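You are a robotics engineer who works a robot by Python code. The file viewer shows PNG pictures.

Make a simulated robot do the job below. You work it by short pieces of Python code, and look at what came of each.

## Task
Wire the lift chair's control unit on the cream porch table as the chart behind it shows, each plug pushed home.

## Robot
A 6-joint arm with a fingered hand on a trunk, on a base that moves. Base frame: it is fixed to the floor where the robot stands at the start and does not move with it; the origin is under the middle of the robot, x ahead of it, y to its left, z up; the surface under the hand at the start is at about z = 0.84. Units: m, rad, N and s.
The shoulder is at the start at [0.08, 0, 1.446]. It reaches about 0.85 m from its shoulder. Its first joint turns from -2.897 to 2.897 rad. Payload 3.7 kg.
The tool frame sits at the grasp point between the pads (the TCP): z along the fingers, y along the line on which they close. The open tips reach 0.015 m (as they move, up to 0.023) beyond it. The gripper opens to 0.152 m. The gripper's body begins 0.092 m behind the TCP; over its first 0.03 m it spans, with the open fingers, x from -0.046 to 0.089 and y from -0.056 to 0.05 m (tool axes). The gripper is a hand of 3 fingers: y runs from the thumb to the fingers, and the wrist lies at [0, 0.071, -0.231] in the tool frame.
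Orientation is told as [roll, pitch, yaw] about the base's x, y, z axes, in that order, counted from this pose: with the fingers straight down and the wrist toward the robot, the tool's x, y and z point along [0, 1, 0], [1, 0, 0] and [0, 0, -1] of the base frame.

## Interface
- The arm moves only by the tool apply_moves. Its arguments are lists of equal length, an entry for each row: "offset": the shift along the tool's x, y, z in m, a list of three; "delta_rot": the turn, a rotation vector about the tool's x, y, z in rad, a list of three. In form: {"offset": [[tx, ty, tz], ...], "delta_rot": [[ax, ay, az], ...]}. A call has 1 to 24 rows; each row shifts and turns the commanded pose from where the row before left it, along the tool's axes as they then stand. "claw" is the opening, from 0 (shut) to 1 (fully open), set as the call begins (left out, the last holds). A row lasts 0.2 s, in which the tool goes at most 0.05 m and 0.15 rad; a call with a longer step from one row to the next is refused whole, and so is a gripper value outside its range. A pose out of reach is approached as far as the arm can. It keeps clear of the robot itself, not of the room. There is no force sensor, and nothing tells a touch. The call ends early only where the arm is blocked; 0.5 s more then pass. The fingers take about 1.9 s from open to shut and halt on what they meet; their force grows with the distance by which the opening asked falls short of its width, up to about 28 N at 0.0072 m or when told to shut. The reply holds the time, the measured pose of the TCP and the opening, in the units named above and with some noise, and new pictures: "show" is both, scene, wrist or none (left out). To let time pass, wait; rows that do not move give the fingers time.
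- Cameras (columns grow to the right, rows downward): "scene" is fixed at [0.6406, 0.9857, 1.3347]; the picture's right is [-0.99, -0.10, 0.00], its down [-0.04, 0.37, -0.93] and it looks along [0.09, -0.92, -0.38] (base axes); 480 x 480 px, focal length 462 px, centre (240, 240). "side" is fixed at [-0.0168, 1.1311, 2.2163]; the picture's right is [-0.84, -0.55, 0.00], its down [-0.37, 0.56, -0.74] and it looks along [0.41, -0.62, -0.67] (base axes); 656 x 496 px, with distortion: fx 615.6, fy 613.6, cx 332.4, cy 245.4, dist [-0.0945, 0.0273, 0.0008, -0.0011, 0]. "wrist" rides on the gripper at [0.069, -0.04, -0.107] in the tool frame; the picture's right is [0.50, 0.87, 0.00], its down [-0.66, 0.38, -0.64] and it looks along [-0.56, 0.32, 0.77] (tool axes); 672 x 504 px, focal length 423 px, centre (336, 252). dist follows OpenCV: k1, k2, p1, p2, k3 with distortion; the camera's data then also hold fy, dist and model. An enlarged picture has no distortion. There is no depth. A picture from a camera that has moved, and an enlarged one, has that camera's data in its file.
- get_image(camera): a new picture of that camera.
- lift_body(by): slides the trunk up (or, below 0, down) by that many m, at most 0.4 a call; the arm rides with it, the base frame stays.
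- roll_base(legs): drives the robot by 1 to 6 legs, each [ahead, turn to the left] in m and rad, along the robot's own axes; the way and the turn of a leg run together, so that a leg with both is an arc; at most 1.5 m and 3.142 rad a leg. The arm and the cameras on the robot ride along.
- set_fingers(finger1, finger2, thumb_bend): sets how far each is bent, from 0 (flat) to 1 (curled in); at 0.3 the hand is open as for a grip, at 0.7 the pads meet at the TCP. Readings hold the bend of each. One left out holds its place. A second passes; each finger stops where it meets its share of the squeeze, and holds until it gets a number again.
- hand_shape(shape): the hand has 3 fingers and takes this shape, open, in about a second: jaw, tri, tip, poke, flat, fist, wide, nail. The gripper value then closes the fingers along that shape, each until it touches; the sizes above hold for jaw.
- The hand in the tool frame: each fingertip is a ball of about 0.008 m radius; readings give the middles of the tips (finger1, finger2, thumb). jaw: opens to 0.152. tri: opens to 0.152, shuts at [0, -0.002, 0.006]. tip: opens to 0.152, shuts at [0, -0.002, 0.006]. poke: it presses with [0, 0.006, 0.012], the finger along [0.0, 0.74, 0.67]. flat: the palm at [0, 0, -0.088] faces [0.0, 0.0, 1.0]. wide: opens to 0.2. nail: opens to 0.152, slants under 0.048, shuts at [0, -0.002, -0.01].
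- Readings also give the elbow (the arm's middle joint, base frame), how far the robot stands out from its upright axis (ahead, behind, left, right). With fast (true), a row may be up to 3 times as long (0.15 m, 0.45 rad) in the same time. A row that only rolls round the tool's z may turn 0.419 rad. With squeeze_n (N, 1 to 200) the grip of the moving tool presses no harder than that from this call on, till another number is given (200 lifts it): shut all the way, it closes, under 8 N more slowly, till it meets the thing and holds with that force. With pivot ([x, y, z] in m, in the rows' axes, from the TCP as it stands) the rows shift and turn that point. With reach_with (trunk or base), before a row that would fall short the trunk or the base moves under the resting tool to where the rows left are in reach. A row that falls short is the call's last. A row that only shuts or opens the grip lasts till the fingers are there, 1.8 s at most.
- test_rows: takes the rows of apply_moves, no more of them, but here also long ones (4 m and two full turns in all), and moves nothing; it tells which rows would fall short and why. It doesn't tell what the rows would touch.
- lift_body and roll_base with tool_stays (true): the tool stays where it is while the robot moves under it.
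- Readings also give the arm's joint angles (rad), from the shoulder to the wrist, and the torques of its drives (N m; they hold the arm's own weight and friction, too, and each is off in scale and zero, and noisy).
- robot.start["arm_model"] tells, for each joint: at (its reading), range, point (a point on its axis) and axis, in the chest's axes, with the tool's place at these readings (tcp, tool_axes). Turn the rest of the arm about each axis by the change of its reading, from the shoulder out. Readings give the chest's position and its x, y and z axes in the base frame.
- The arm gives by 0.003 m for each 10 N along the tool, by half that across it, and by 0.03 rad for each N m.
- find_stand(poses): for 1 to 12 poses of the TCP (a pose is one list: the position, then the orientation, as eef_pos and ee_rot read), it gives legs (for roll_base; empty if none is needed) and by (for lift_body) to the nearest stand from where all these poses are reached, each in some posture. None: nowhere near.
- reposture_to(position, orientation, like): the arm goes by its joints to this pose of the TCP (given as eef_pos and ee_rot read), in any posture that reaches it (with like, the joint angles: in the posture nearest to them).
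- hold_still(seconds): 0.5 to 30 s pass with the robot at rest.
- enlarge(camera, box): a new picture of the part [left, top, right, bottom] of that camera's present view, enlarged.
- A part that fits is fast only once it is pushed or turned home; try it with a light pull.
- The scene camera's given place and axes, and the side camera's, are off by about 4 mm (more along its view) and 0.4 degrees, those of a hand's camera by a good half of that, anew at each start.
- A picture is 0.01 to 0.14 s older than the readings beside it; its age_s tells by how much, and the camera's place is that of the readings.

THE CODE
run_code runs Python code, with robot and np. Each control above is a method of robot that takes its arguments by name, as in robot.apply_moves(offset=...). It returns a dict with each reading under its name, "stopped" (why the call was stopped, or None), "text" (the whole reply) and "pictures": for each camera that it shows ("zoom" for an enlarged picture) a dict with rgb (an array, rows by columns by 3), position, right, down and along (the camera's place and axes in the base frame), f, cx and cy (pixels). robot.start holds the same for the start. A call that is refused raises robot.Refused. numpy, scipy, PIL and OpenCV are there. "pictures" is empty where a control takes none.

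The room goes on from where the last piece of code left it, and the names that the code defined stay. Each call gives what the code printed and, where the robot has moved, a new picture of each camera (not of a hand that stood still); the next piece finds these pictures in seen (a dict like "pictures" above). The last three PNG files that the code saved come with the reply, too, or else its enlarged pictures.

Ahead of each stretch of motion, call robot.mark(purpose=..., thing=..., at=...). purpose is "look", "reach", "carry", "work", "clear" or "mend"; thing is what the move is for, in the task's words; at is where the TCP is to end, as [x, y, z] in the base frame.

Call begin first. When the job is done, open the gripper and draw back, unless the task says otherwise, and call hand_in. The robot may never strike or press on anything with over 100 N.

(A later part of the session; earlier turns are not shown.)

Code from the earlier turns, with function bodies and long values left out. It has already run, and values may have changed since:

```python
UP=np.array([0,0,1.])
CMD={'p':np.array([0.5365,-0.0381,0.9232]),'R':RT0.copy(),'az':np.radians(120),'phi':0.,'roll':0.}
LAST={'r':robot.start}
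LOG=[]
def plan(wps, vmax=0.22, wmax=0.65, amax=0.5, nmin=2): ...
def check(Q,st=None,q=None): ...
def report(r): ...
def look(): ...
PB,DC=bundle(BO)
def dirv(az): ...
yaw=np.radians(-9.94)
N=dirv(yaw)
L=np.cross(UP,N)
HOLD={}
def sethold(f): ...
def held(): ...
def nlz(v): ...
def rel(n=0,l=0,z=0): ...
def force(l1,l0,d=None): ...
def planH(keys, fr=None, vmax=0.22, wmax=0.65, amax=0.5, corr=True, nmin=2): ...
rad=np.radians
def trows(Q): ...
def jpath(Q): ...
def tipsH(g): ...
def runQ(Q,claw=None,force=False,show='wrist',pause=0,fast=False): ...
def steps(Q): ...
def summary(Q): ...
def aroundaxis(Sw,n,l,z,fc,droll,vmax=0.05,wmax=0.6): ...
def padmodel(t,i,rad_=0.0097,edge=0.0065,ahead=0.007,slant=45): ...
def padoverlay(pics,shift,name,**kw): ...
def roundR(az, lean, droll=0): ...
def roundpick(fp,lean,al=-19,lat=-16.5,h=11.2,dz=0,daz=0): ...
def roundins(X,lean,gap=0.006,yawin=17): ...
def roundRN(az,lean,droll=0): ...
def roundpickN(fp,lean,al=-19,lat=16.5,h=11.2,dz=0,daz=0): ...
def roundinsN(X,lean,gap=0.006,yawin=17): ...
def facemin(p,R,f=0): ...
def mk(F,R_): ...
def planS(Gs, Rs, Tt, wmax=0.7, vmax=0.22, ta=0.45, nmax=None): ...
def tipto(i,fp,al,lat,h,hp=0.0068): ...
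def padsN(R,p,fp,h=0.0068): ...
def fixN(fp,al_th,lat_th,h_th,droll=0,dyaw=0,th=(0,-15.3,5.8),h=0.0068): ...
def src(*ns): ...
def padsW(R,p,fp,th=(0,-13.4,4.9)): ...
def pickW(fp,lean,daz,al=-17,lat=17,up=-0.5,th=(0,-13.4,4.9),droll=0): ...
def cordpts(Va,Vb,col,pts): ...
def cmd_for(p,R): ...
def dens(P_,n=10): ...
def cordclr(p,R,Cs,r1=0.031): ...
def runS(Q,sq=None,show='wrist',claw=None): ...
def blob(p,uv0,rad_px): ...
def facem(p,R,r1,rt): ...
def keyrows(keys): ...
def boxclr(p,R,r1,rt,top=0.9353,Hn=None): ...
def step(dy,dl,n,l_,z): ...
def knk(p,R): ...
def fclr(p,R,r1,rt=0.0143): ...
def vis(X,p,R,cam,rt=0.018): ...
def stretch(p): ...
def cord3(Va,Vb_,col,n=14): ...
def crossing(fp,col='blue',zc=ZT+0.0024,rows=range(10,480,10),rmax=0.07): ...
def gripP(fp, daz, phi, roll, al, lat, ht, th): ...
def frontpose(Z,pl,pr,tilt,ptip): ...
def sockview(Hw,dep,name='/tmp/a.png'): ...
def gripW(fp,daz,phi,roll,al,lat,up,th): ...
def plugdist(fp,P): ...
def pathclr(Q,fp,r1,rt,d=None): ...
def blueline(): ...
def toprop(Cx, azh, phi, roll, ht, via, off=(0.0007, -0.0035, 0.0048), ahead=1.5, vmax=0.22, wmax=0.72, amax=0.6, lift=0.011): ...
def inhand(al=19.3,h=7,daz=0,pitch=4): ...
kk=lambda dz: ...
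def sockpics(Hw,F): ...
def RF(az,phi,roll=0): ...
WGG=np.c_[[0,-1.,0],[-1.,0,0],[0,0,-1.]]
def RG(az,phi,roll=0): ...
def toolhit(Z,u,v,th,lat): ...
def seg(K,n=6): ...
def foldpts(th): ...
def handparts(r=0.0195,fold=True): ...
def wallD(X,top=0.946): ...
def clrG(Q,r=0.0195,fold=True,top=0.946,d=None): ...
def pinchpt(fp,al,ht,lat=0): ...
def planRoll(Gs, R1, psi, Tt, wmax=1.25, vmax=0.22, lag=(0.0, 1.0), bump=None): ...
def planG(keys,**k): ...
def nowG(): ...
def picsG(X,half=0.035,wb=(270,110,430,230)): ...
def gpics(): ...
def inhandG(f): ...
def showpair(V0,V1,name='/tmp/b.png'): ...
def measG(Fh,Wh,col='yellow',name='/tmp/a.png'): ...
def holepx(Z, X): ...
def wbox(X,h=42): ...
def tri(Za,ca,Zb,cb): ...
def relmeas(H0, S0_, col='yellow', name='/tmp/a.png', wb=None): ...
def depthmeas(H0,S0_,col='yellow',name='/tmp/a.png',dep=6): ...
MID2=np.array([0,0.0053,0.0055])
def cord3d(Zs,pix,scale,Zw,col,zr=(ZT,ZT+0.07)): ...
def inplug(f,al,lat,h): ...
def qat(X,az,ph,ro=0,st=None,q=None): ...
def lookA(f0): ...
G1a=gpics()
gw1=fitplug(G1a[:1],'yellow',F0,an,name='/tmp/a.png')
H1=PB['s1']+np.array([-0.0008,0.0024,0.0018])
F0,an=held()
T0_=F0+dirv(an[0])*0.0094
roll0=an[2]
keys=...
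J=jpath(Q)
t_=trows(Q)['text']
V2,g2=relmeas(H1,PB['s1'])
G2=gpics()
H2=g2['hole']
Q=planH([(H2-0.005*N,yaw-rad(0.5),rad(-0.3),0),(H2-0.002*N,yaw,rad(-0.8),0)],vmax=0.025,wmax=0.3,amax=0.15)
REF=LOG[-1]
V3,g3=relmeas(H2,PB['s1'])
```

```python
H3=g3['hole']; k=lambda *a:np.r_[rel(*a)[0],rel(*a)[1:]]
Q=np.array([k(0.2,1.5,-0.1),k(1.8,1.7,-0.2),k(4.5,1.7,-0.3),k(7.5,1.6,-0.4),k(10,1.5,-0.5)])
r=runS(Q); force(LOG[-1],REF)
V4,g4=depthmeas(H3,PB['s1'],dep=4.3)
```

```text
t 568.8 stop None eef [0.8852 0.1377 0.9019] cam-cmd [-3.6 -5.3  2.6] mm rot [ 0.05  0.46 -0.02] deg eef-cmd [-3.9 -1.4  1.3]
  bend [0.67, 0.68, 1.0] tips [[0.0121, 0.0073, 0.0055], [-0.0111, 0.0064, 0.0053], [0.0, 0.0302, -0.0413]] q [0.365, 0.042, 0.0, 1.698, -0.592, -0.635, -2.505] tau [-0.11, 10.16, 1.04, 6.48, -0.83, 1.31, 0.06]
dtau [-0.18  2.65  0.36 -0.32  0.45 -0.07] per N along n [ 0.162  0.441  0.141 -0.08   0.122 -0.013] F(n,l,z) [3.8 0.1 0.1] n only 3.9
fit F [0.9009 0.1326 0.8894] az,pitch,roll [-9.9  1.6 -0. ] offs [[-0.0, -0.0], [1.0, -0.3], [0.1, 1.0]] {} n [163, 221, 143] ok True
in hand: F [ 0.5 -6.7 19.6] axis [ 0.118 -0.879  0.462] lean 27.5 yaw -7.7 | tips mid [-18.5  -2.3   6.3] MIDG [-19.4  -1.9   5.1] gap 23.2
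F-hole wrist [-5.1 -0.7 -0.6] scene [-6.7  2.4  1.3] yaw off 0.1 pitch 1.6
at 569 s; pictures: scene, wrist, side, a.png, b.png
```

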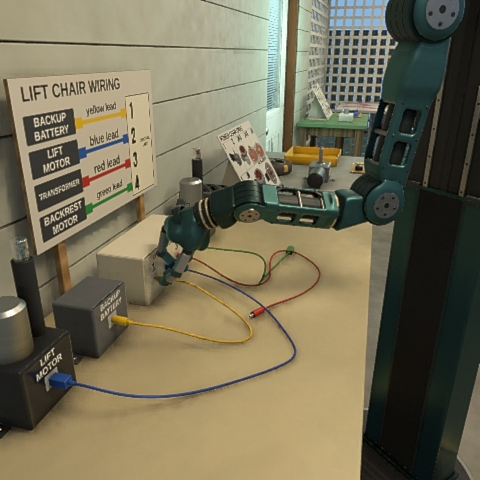

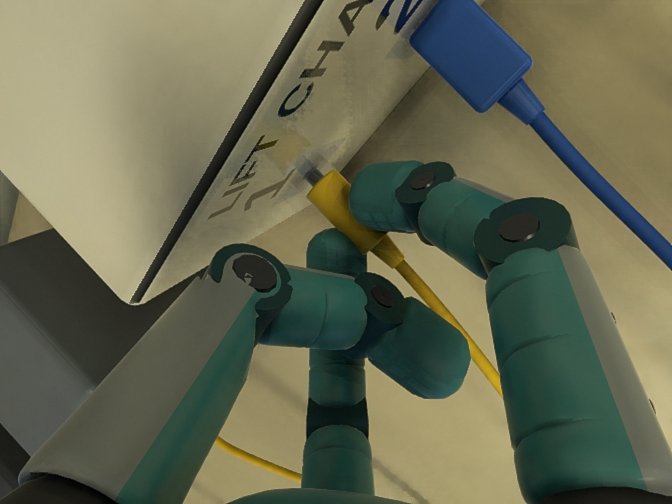

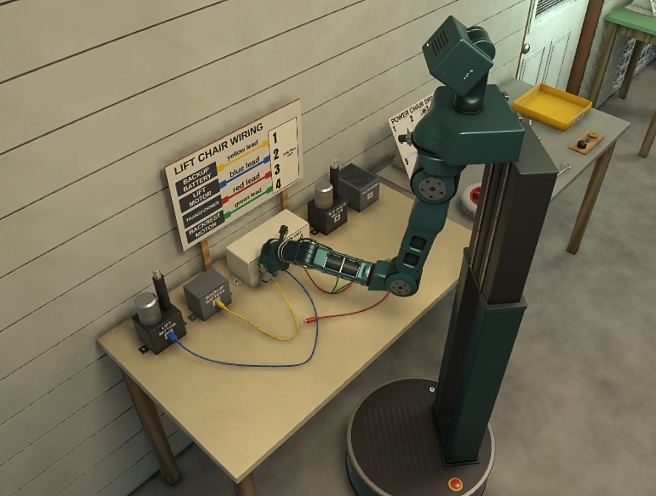

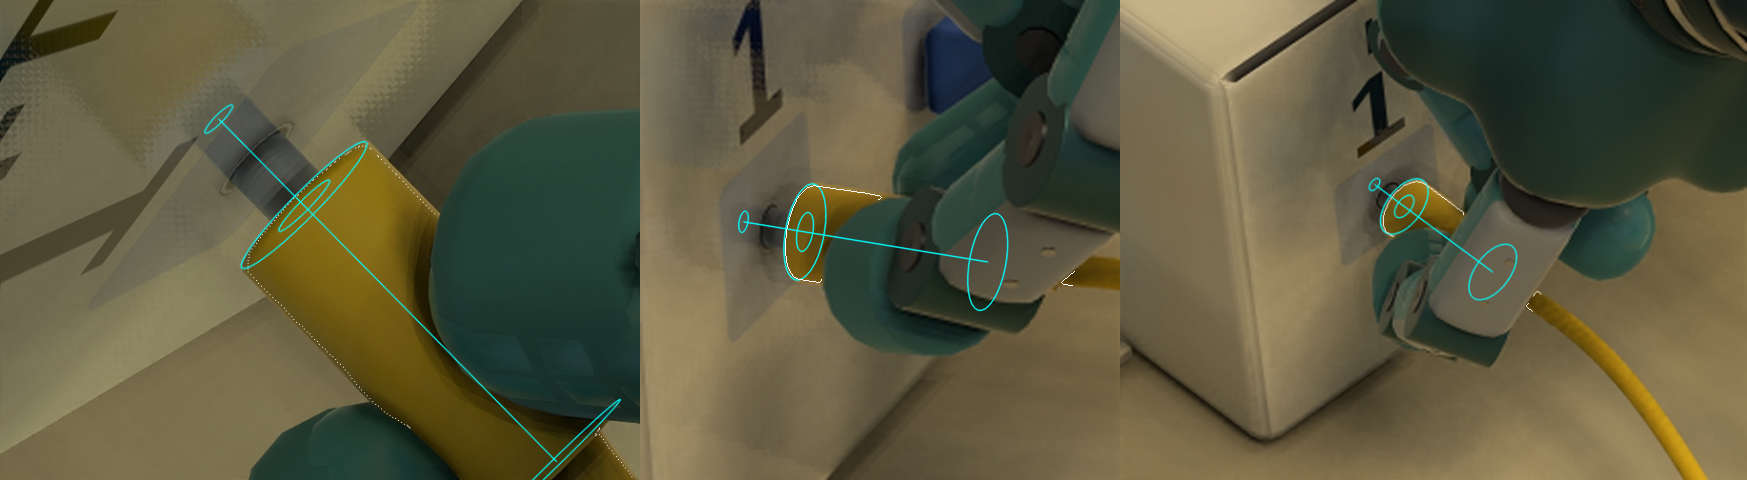

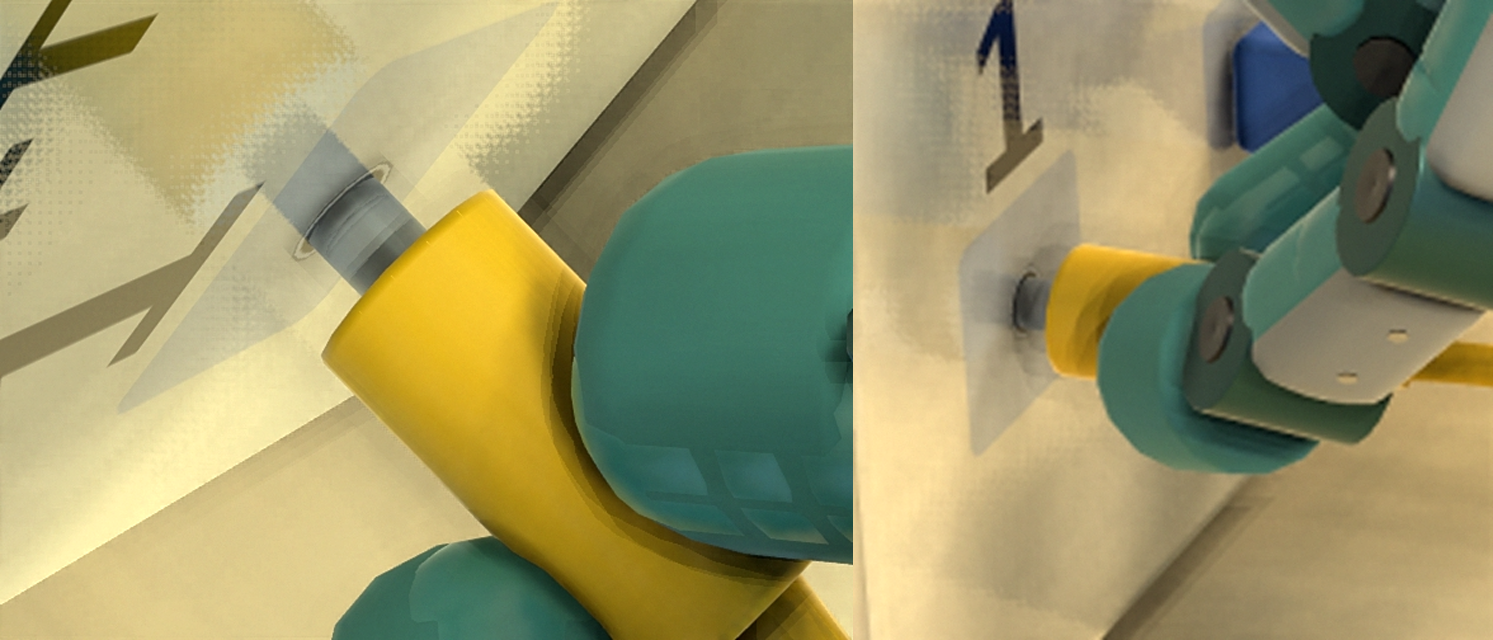

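```python
Q=np.array([k(2.2,0,-0.2),k(4.0,0,-0.3),k(4.0,0,-0.3),k(0.5,0,-0.3)])
r=runS(Q); force(LOG[-1],REF)
V5,g5=depthmeas(H3,PB['s1'],dep=4.6)
```

```text
t 569.8 stop None eef [0.8871 0.1368 0.9026] cam-cmd [-1.7 -5.1  2.3] mm rot [-0.    0.52 -0.03] deg eef-cmd [-2.4 -2.2  2.3]
  bend [0.68, 0.68, 1.0] tips [[0.0121, 0.0073, 0.0055], [-0.0105, 0.0058, 0.0057], [0.0, 0.0302, -0.0413]] q [0.367, 0.045, 0.0, 1.693, -0.59, -0.635, -2.508] tau [-0.15, 9.02, 1.53, 7.08, -0.7, 1.38, 0.13]
dtau [-0.22  1.51  0.96 -0.19  0.52  0.  ] per N along n [ 0.162  0.443  0.142 -0.08   0.123 -0.013] F(n,l,z) [1.4 0.4 1.9] n only 3.5
fit F [0.902  0.1327 0.8893] az,pitch,roll [-9.4  2.7 -0. ] offs [[-0.0, -0.0], [0.9, -0.4], [-0.2, 0.8]] {} n [152, 221, 141] ok True
in hand: F [ 0.5 -5.8 18.6] axis [ 0.109 -0.889  0.444] lean 26.4 yaw -7.0 | tips mid [-16.7  -2.2   6. ] MIDG [-18.1  -1.5   4.9] gap 22.7
F-hole wrist [-4.1 -0.4 -0.7] scene [-5.7  2.7  1.1] yaw off 0.6 pitch 2.7
at 570 s; pictures: scene, wrist, side, a.png, b.png
```

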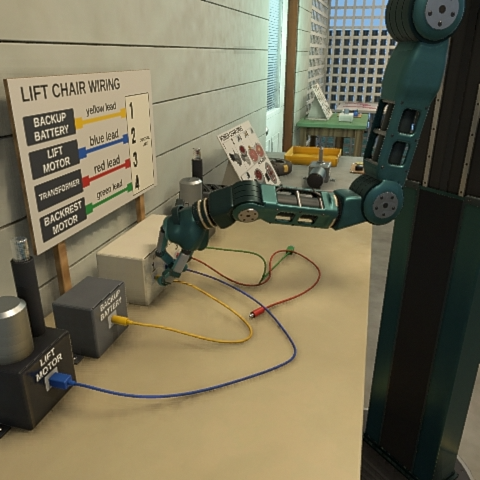

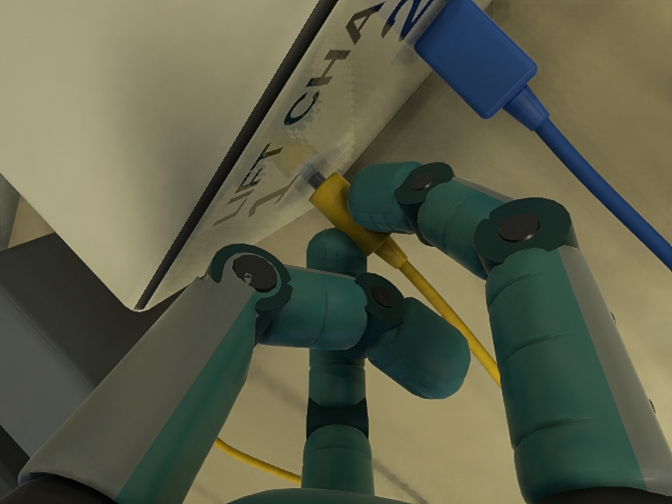

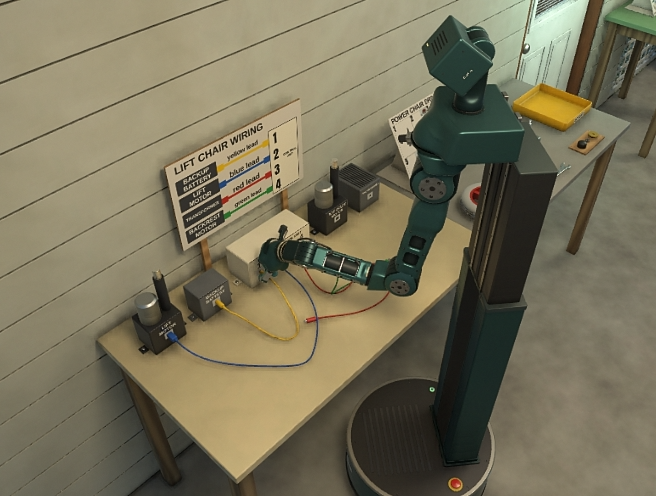

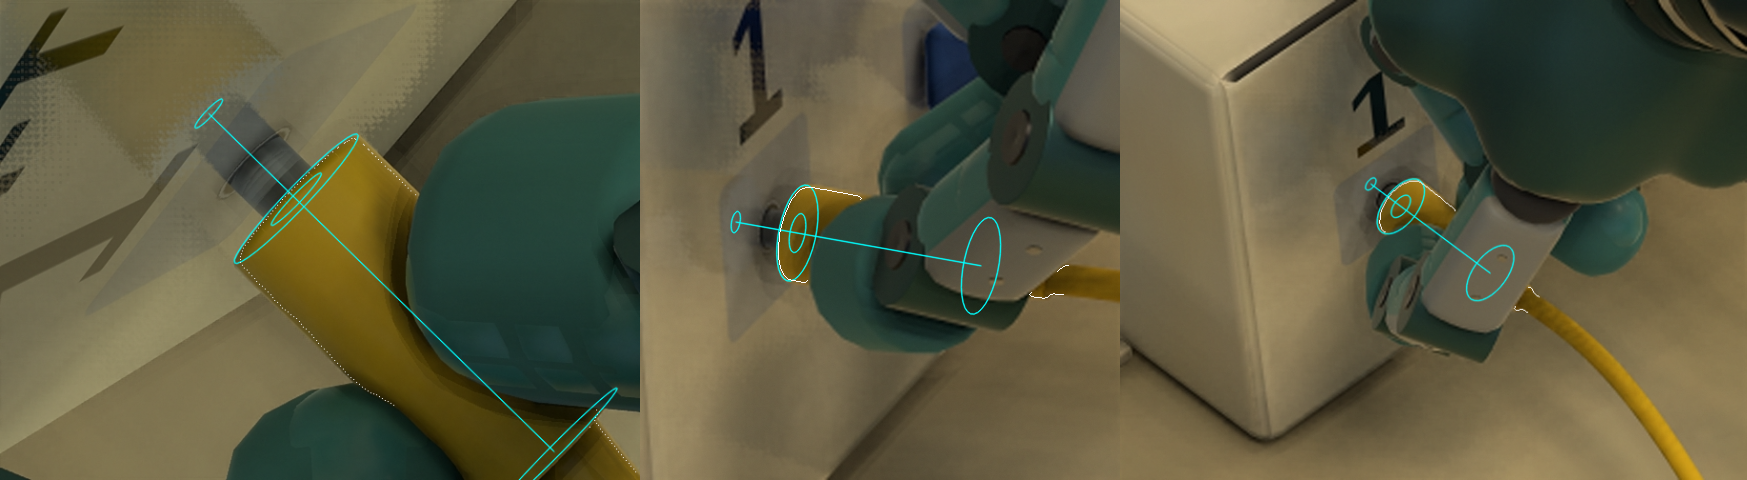

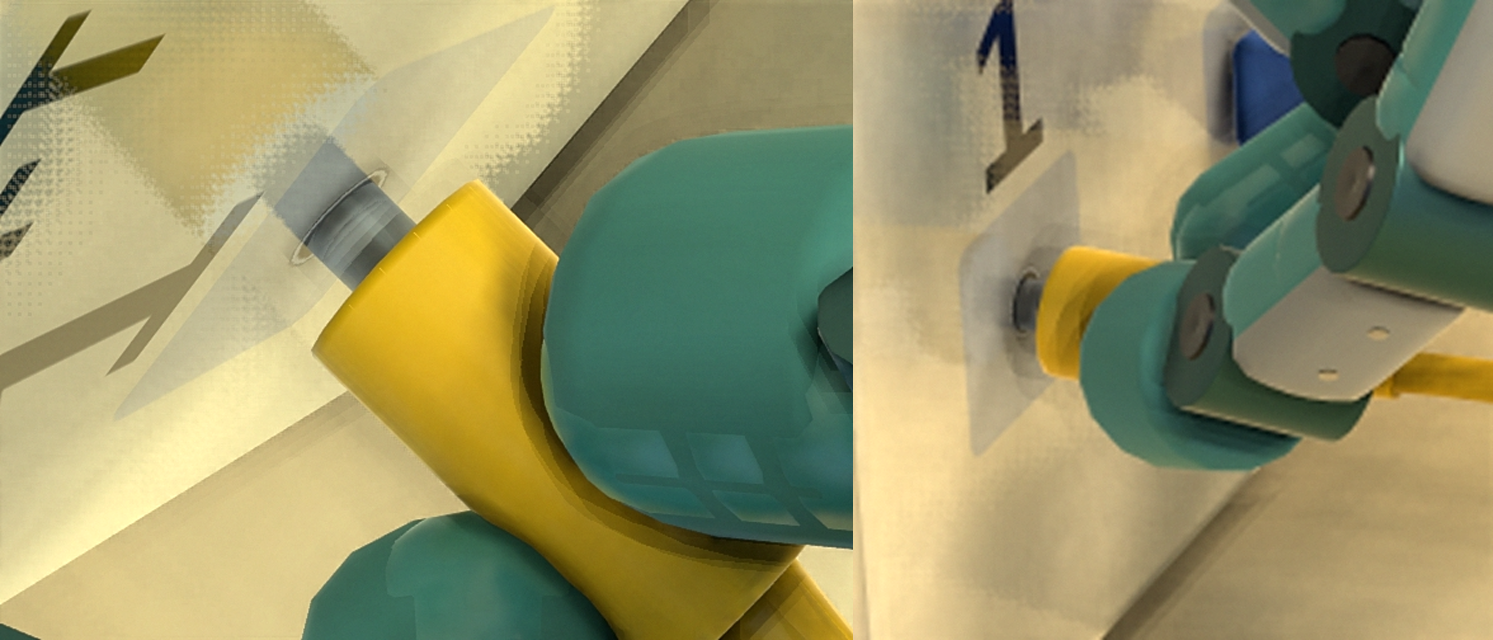

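```python
r=robot.set_fingers(finger1=0.643,finger2=0.643); report(r); pw=look()
V6,g6=depthmeas(H3,PB['s1'],dep=5.2)
def torelief(g,az,ph,al=-36.2,lat=-1.6,h=3.3):
    Tg=g['F']+g['W']@np.array([al,lat,h])/1000; X0=LAST['p']+LAST['R']@MID2; e=nowG()[1]
    return planH([(X0+0.5*(Tg-X0),rad(e[0]+0.4*(az-e[0])),rad(e[1]+0.4*(ph-e[1])),rad(e[2]*0.6)),(Tg-0.0008*N,rad(az),rad(ph),0)],fr=(MID2,WGG),vmax=0.05,wmax=0.4,amax=0.25)
if g6['ok'] and abs(nlz(g6['F']-H3)[0]+4.2)<1.5:
    Q=torelief(g6,-10.5,36); print(len(Q),check(Q))
    r=runS(Q)
    V7,g7=depthmeas(H3,PB['s1'],dep=5.2); print('MID2 in plug frame',(g7['W'].T@(LAST['p']+LAST['R']@MID2-g7['F'])*1000).round(1)); tipsH(g7)
```

```text
t 570.8 stop None eef [0.8895 0.1361 0.9038] eef-cmd [-0.  -2.9  3.5]
  bend [0.64, 0.64, 0.99] tips [[0.0173, 0.0098, 0.0059], [-0.0181, 0.0103, 0.0058], [0.0, 0.03, -0.0404]] q [0.367, 0.047, 0.0, 1.689, -0.593, -0.628, -2.505] tau [-0.13, 6.62, 1.2, 6.31, -0.51, 0.7, 0.08]
cam-cmd [ 0.9 -5.6  2.3] rot [ 0.04  0.14 -0.03]
fit F [0.9027 0.132  0.889 ] az,pitch,roll [-9.8  3.3 -0. ] offs [[-0.0, -0.0], [0.4, -0.6], [-0.3, 0.4]] {} n [146, 245, 169] ok True
in hand: F [ 0.9 -4.  17.9] axis [ 0.116 -0.89   0.441] lean 26.2 yaw -7.4 | tips mid [-17.9  -0.9   4.6] MIDG [-16.2  -1.1   5.3] gap 35.4
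F-hole wrist [-3.2 -1.  -1. ] scene [-5.3  2.   0.7] yaw off 0.2 pitch 3.3
4 {'n': 4, 'margin': 0.575, 'err': 0.0, 'jump': 0.19, 'q': array([ 0.23, -0.01,  1.65, -1.09, -0.7 , -1.99])}
t 572.0 stop None eef [0.8653 0.1376 0.8972] cam-cmd [ 0.5 -4.7  3. ] mm rot [ 0.3   0.44 -0.02] deg eef-cmd [-0.7 -4.5  1.7]
  bend [0.64, 0.64, 1.0] tips [[0.0167, 0.0098, 0.0063], [-0.0181, 0.0103, 0.0058], [0.0, 0.03, -0.0404]] q [0.232, -0.023, 0.0, 1.677, -1.066, -0.705, -2.016] tau [-0.7, 6.77, 1.27, 5.63, -0.61, 0.37, -0.01]
fit F [0.9027 0.1334 0.89  ] az,pitch,roll [-9.4  3.5  0. ] offs [[0.0, -0.0], [-0.0, -0.8], [-1.3, 0.4]] {} n [136, 141, 189] ok True
in hand: F [ -2.6 -24.7  28.1] axis [-0.02  -0.846  0.532] lean 32.2 yaw 1.3 | tips mid [-41.2  -1.1   0.2] MIDG [-39.6  -1.8   1.2] gap 34.8
F-hole wrist [-3.4  0.4  0. ] scene [-5.9  3.2  1.4] yaw off 0.6 pitch 3.5
MID2 in plug frame [-37.4  -1.9   3.2]
f1 [-41.2 -18.5   0.1] over table 48.9
f2 [-41.2  16.3   0.3] over table 49.1
at 572 s; pictures: scene, wrist, side, a.png, b.png
```

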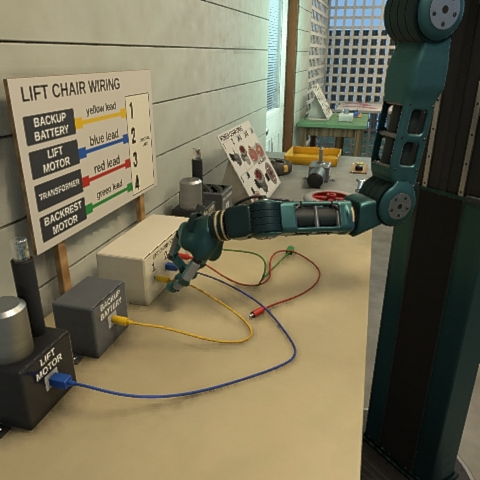

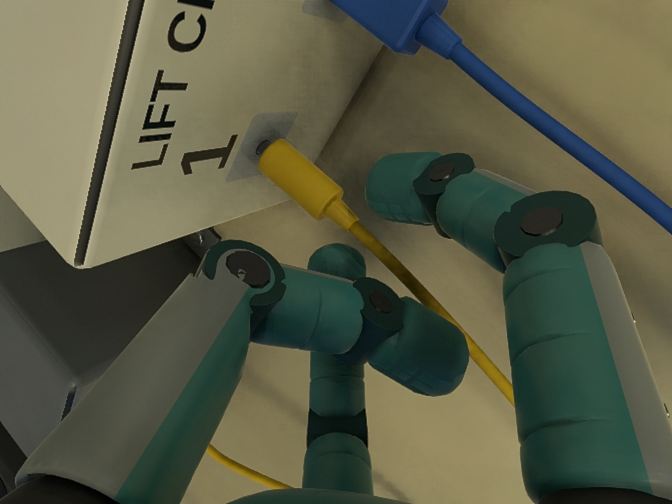

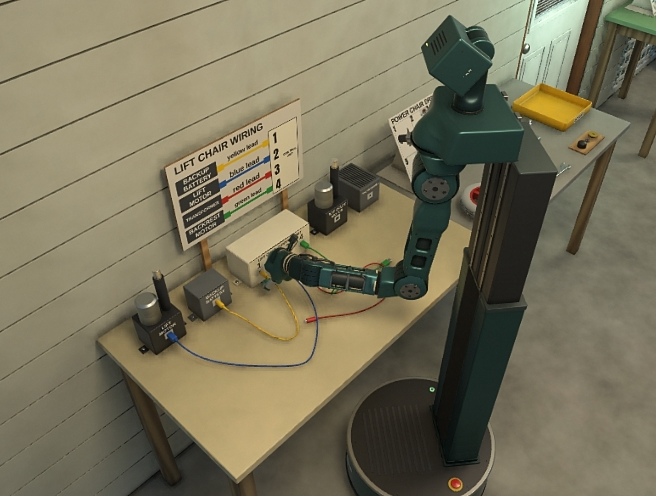

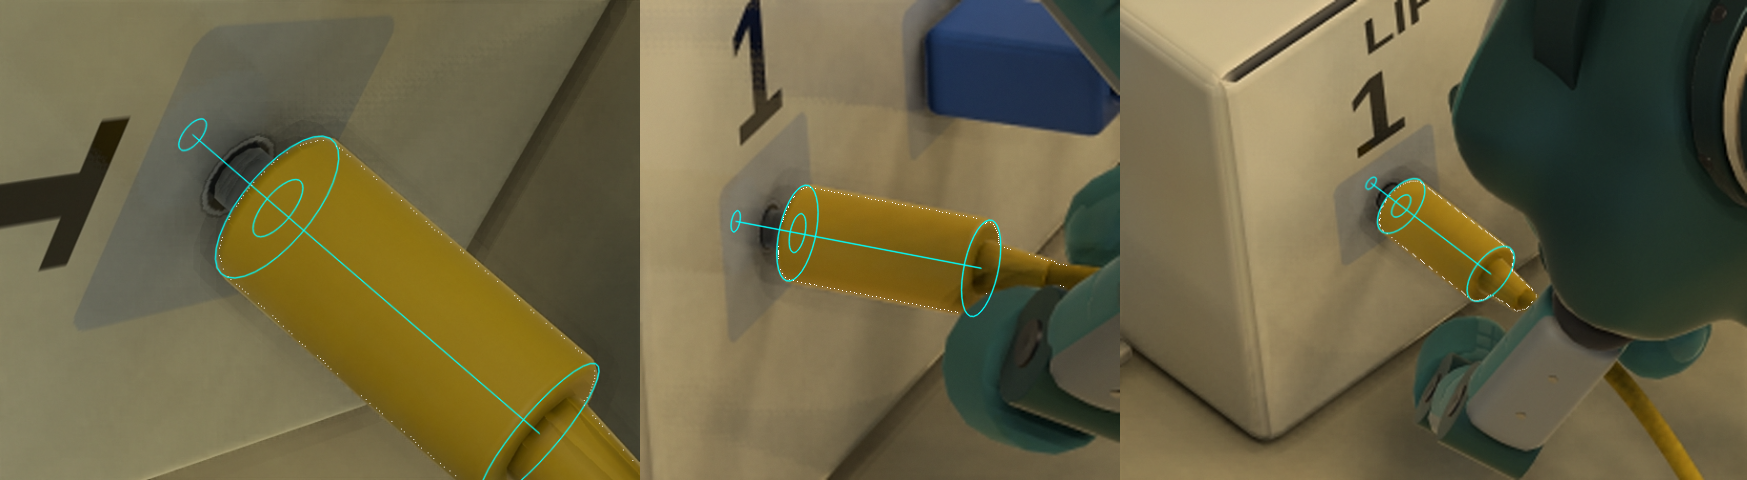

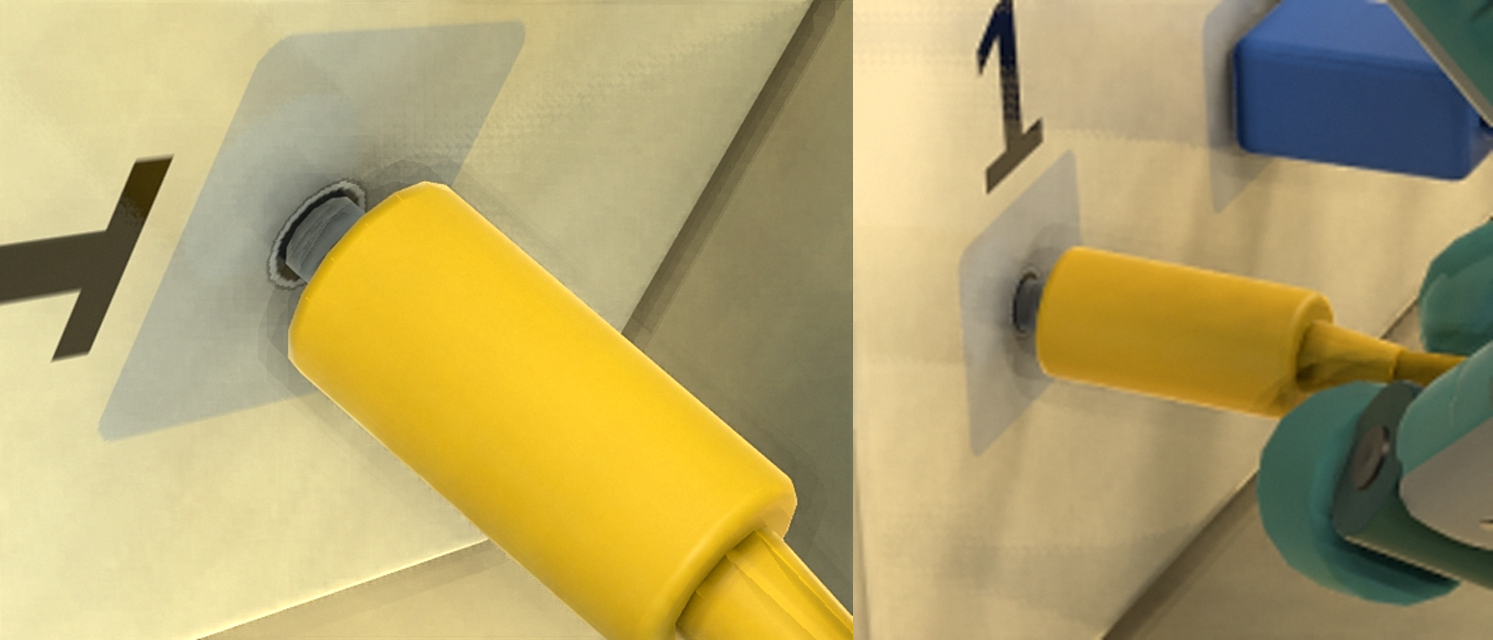

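```python
REF=LOG[-1]
r=robot.set_fingers(finger1=0.76,finger2=0.76); report(r); pw=look()
V8,g8=depthmeas(H3,PB['s1'],dep=5.2); tipsH(g8)
T=np.array(LAST['r']['fingertips']); m=g8['W'].T@(LAST['p']+LAST['R']@(T[0]+T[1])/2-g8['F'])*1000; pit=np.degrees(g8['ang'][1]); print(m,pit)
if g8['ok'] and 2<m[2]<5.5 and -1.5<pit<3.5:
    dz=0.72*pit-0.9
    Q=plan([rel(3,0,dz),rel(16,-0.3,dz)],vmax=0.02,amax=0.2); print(len(Q),dz)
    r=runS(Q); force(LOG[-1],REF)
    V9,g9=depthmeas(H3,PB['s1'],dep=9); tipsH(g9)
```

```text
t 573.2 stop None eef [0.8649 0.1391 0.8977] eef-cmd [-1.1 -3.   2.2]
  bend [0.71, 0.7, 1.0] tips [[0.0081, 0.0037, 0.003], [-0.007, 0.0045, 0.0039], [-0.0007, 0.0284, -0.0421]] q [0.232, -0.023, 0.0, 1.679, -1.061, -0.707, -2.021] tau [0.5, 7.98, 1.17, 6.06, -0.92, 0.61, 0.1]
cam-cmd [-1.2 -5.8  0.8] rot [ 0.2   0.62 -0.05]
fit F [0.9022 0.1321 0.8877] az,pitch,roll [-9.8  2.2 -0. ] offs [[-0.0, -0.0], [1.0, 0.9], [0.1, 1.7]] {} n [155, 155, 133] ok True
in hand: F [ -2.7 -25.6  28.9] axis [-0.013 -0.836  0.549] lean 33.3 yaw 0.9 | tips mid [-38.8  -2.8   5. ] MIDG [-40.8  -2.2   0.6] gap 15.1
F-hole wrist [-3.8 -1.  -2.3] scene [-5.1  1.7  0.7] yaw off 0.1 pitch 2.2
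f1 [-38.8 -10.3   5.6] over table 53.1
f2 [-38.8   4.8   4.4] over table 51.9
[-38.7939  -2.7903   5.0001] 2.2283113433218134
5 0.7043841671917056
t 574.7 stop None eef [0.8733 0.1367 0.9005] cam-cmd [-7.5 -2.7  3.5] mm rot [ 0.48  0.99 -0.04] deg eef-cmd [-8.4 -2.4  4.3]
  bend [0.71, 0.71, 1.0] tips [[0.0076, 0.0036, 0.0031], [-0.0082, 0.0048, 0.0025], [-0.0007, 0.0284, -0.0421]] q [0.258, 0.007, 0.0, 1.655, -1.025, -0.689, -2.058] tau [4.01, 12.77, 0.85, 8.09, -1.83, 1.21, -0.12]
dtau [ 4.71  6.    2.46 -1.22  0.84 -0.11] per N along n [ 0.16   0.417  0.134 -0.083  0.077 -0.001] F(n,l,z) [16.6 -1.3 -1.4] n only 14.4
fit F [0.9069 0.1328 0.89  ] az,pitch,roll [-9.9  1.2 -0. ] offs [[0.0, -0.0], [0.3, -0.2], [-1.0, 1.2]] {} n [144, 132, 217] ok True
in hand: F [ -2.5 -21.2  26.8] axis [-0.011 -0.83   0.557] lean 33.9 yaw 0.8 | tips mid [-34.5  -1.8   5.8] MIDG [-36.   -2.1   0.9] gap 15.9
F-hole wrist [ 0.7  0.5 -0.1] scene [-1.4  3.3  1.8] yaw off 0.1 pitch 1.2
f1 [-33.9  -9.7   5.8] over table 56.3
f2 [-35.1   6.1   5.7] over table 56.2
at 575 s; pictures: scene, wrist, side, a.png, b.png
```

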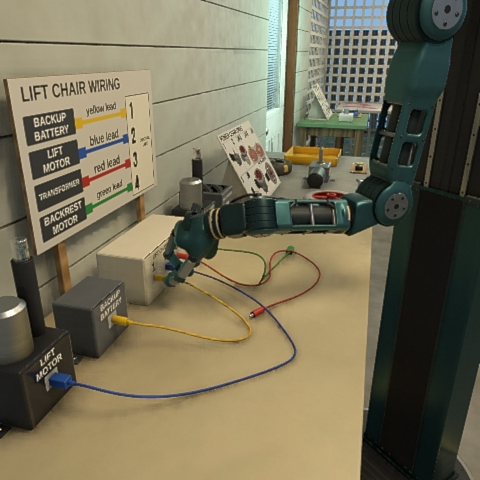

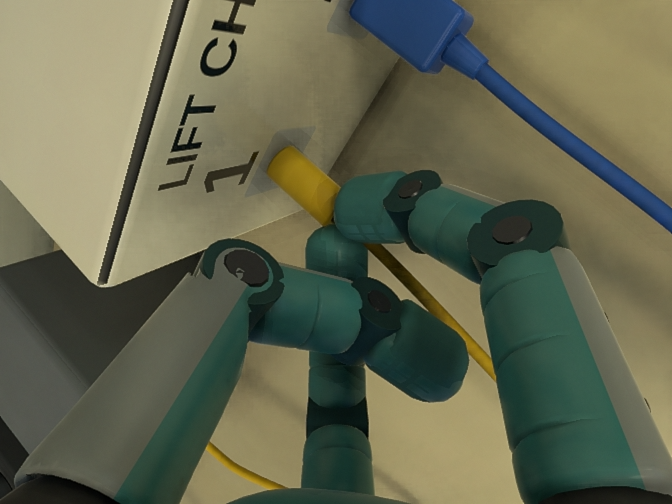

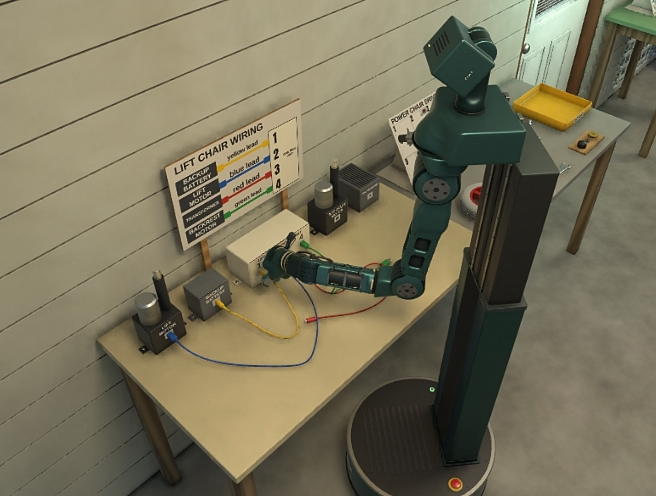

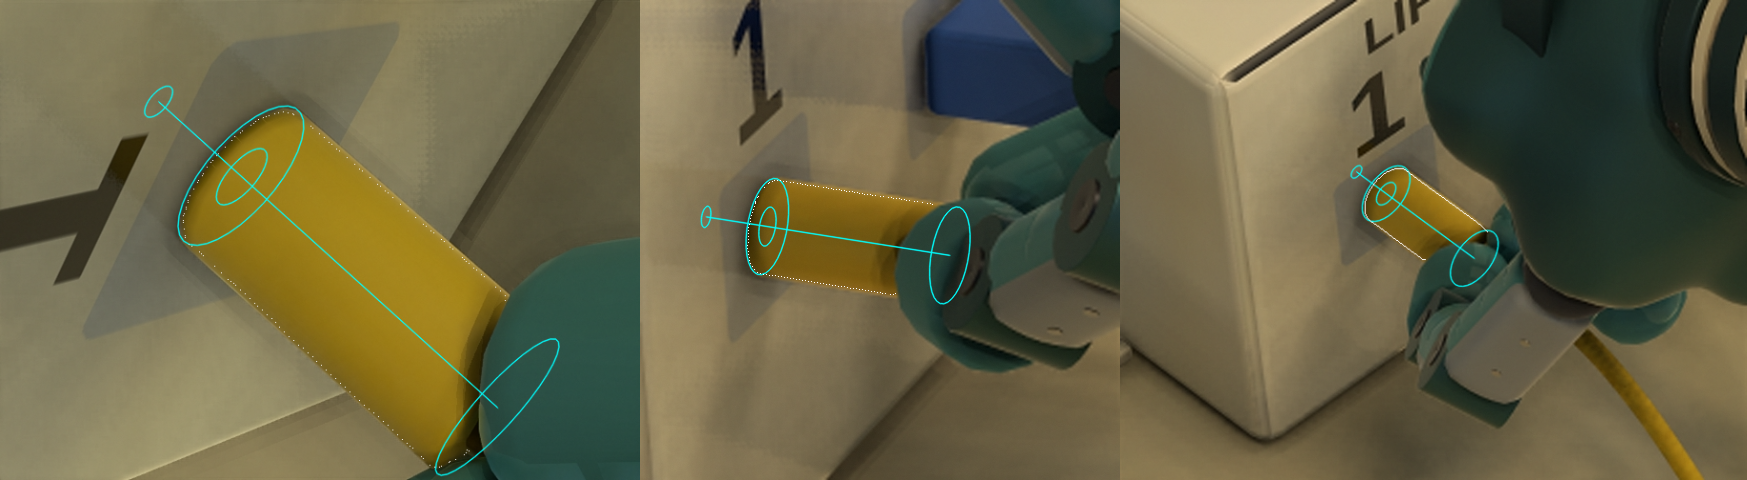

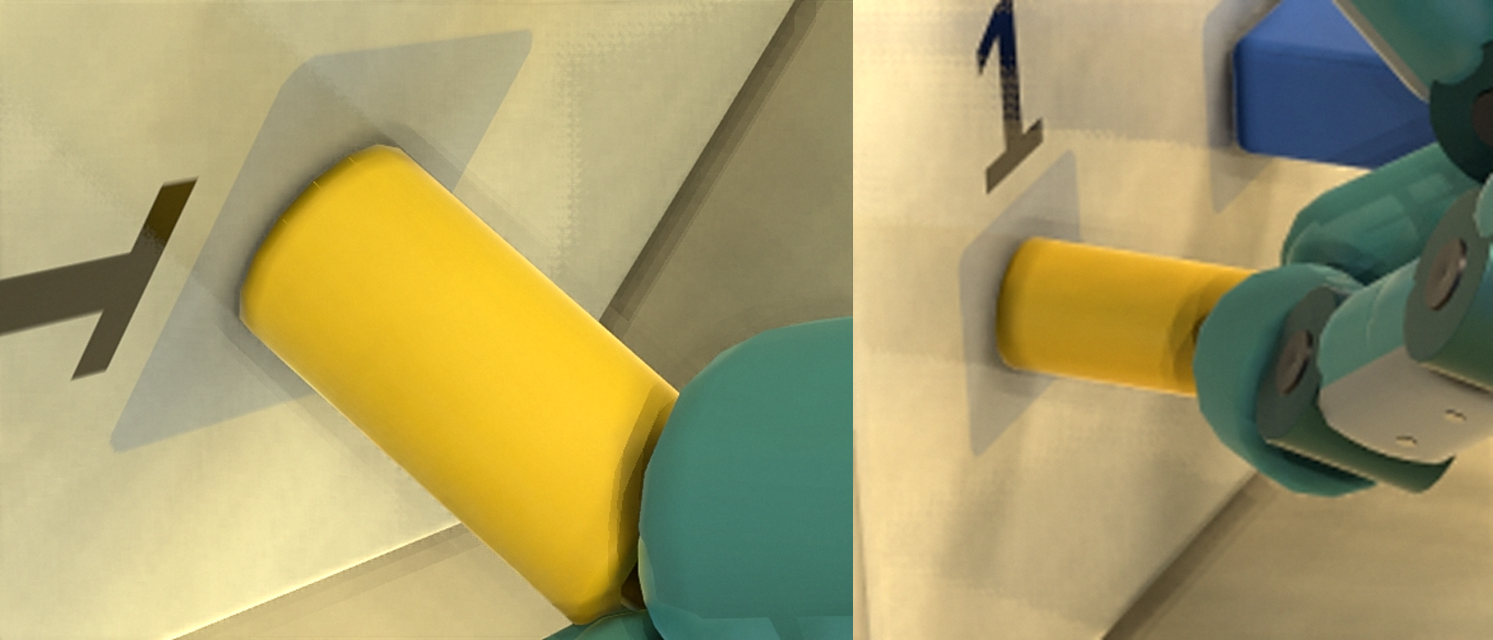

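```python
Q=plan([rel(2.7,-0.3,-0.6)],vmax=0.02,amax=0.2); r=runS(Q); force(LOG[-1],REF)
V10,g10=depthmeas(H3,PB['s1'],dep=9.4)
defl=nlz(LAST['p']-CMD['p']-np.array([0.0005,-0.0047,0.003])); print('deflection',defl)
Q=plan([rel(defl[0]-2.3,0.6*defl[1],-0.3)],vmax=0.03,amax=0.2); r=runS(Q); force(LOG[-1],REF)
V11,g11=depthmeas(H3,PB['s1'],dep=9.4); showpair(V9,V10,'/tmp/a.png'); showpair(V10,V11)
```

```text
t 575.6 stop None eef [0.8754 0.1364 0.8988] cam-cmd [-9.8 -2.7  2.6] mm rot [ 0.33  1.12 -0.04] deg eef-cmd [-8.9 -1.9  3.2]
  bend [0.71, 0.7, 1.0] tips [[0.0077, 0.004, 0.0031], [-0.0085, 0.0048, 0.0035], [-0.0007, 0.0284, -0.0421]] q [0.262, 0.012, 0.0, 1.646, -1.023, -0.686, -2.058] tau [4.92, 13.78, 1.23, 7.7, -2.01, 1.48, -0.05]
dtau [ 5.62  7.01  2.07 -1.4   1.11 -0.04] per N along n [ 0.16   0.42   0.136 -0.082  0.078 -0.001] F(n,l,z) [22.8 -1.1 -4.3] n only 16.9
fit F [0.9066 0.1323 0.8891] az,pitch,roll [-9.8  2.9  0. ] offs [[-0.0, -0.0], [0.7, 0.1], [-0.5, 1.5]] {} n [145, 194, 214] ok True
in hand: F [ -2.6 -21.2  26. ] axis [-0.012 -0.847  0.532] lean 32.1 yaw 0.8 | tips mid [-33.7  -1.8   5.6] MIDG [-35.5  -2.2   1.3] gap 16.2
F-hole wrist [ 0.6  0.  -0.9] scene [-1.2  2.8  1.4] yaw off 0.1 pitch 2.9
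deflection [-10.5256   0.231   -0.3896]
t 576.4 stop None eef [0.8724 0.138  0.8981] cam-cmd [ 2.  -5.4  2.4] mm rot [ 0.31  0.6  -0.07] deg eef-cmd [ 0.7 -2.6  2.8]
  bend [0.71, 0.71, 1.0] tips [[0.0081, 0.0036, 0.0021], [-0.0065, 0.0036, 0.0023], [-0.0007, 0.0284, -0.0421]] q [0.243, -0.007, 0.0, 1.662, -1.058, -0.696, -2.025] tau [-0.96, 5.03, 0.45, 4.57, -0.44, 0.27, 0.1]
dtau [-0.26 -1.74 -1.06  0.17 -0.1   0.11] per N along n [ 0.16   0.414  0.133 -0.083  0.073 -0.   ] F(n,l,z) [ 0.   0.3 -2.1] n only -2.6
fit F [0.9078 0.1314 0.8887] az,pitch,roll [-10.    3.6  -0. ] offs [[0.0, -0.0], [-0.3, -0.1], [-0.8, 0.7]] {} n [150, 135, 220] ok True
in hand: F [ -2.3 -22.7  27.2] axis [-0.009 -0.849  0.528] lean 31.9 yaw 0.6 | tips mid [-35.5  -2.9   7.4] MIDG [-37.4  -2.    1.7] gap 14.6
F-hole wrist [ 1.9 -0.8 -1.3] scene [-0.8  1.8  0.7] yaw off -0.1 pitch 3.6
at 576 s; pictures: scene, wrist, side, a.png, b.png
```

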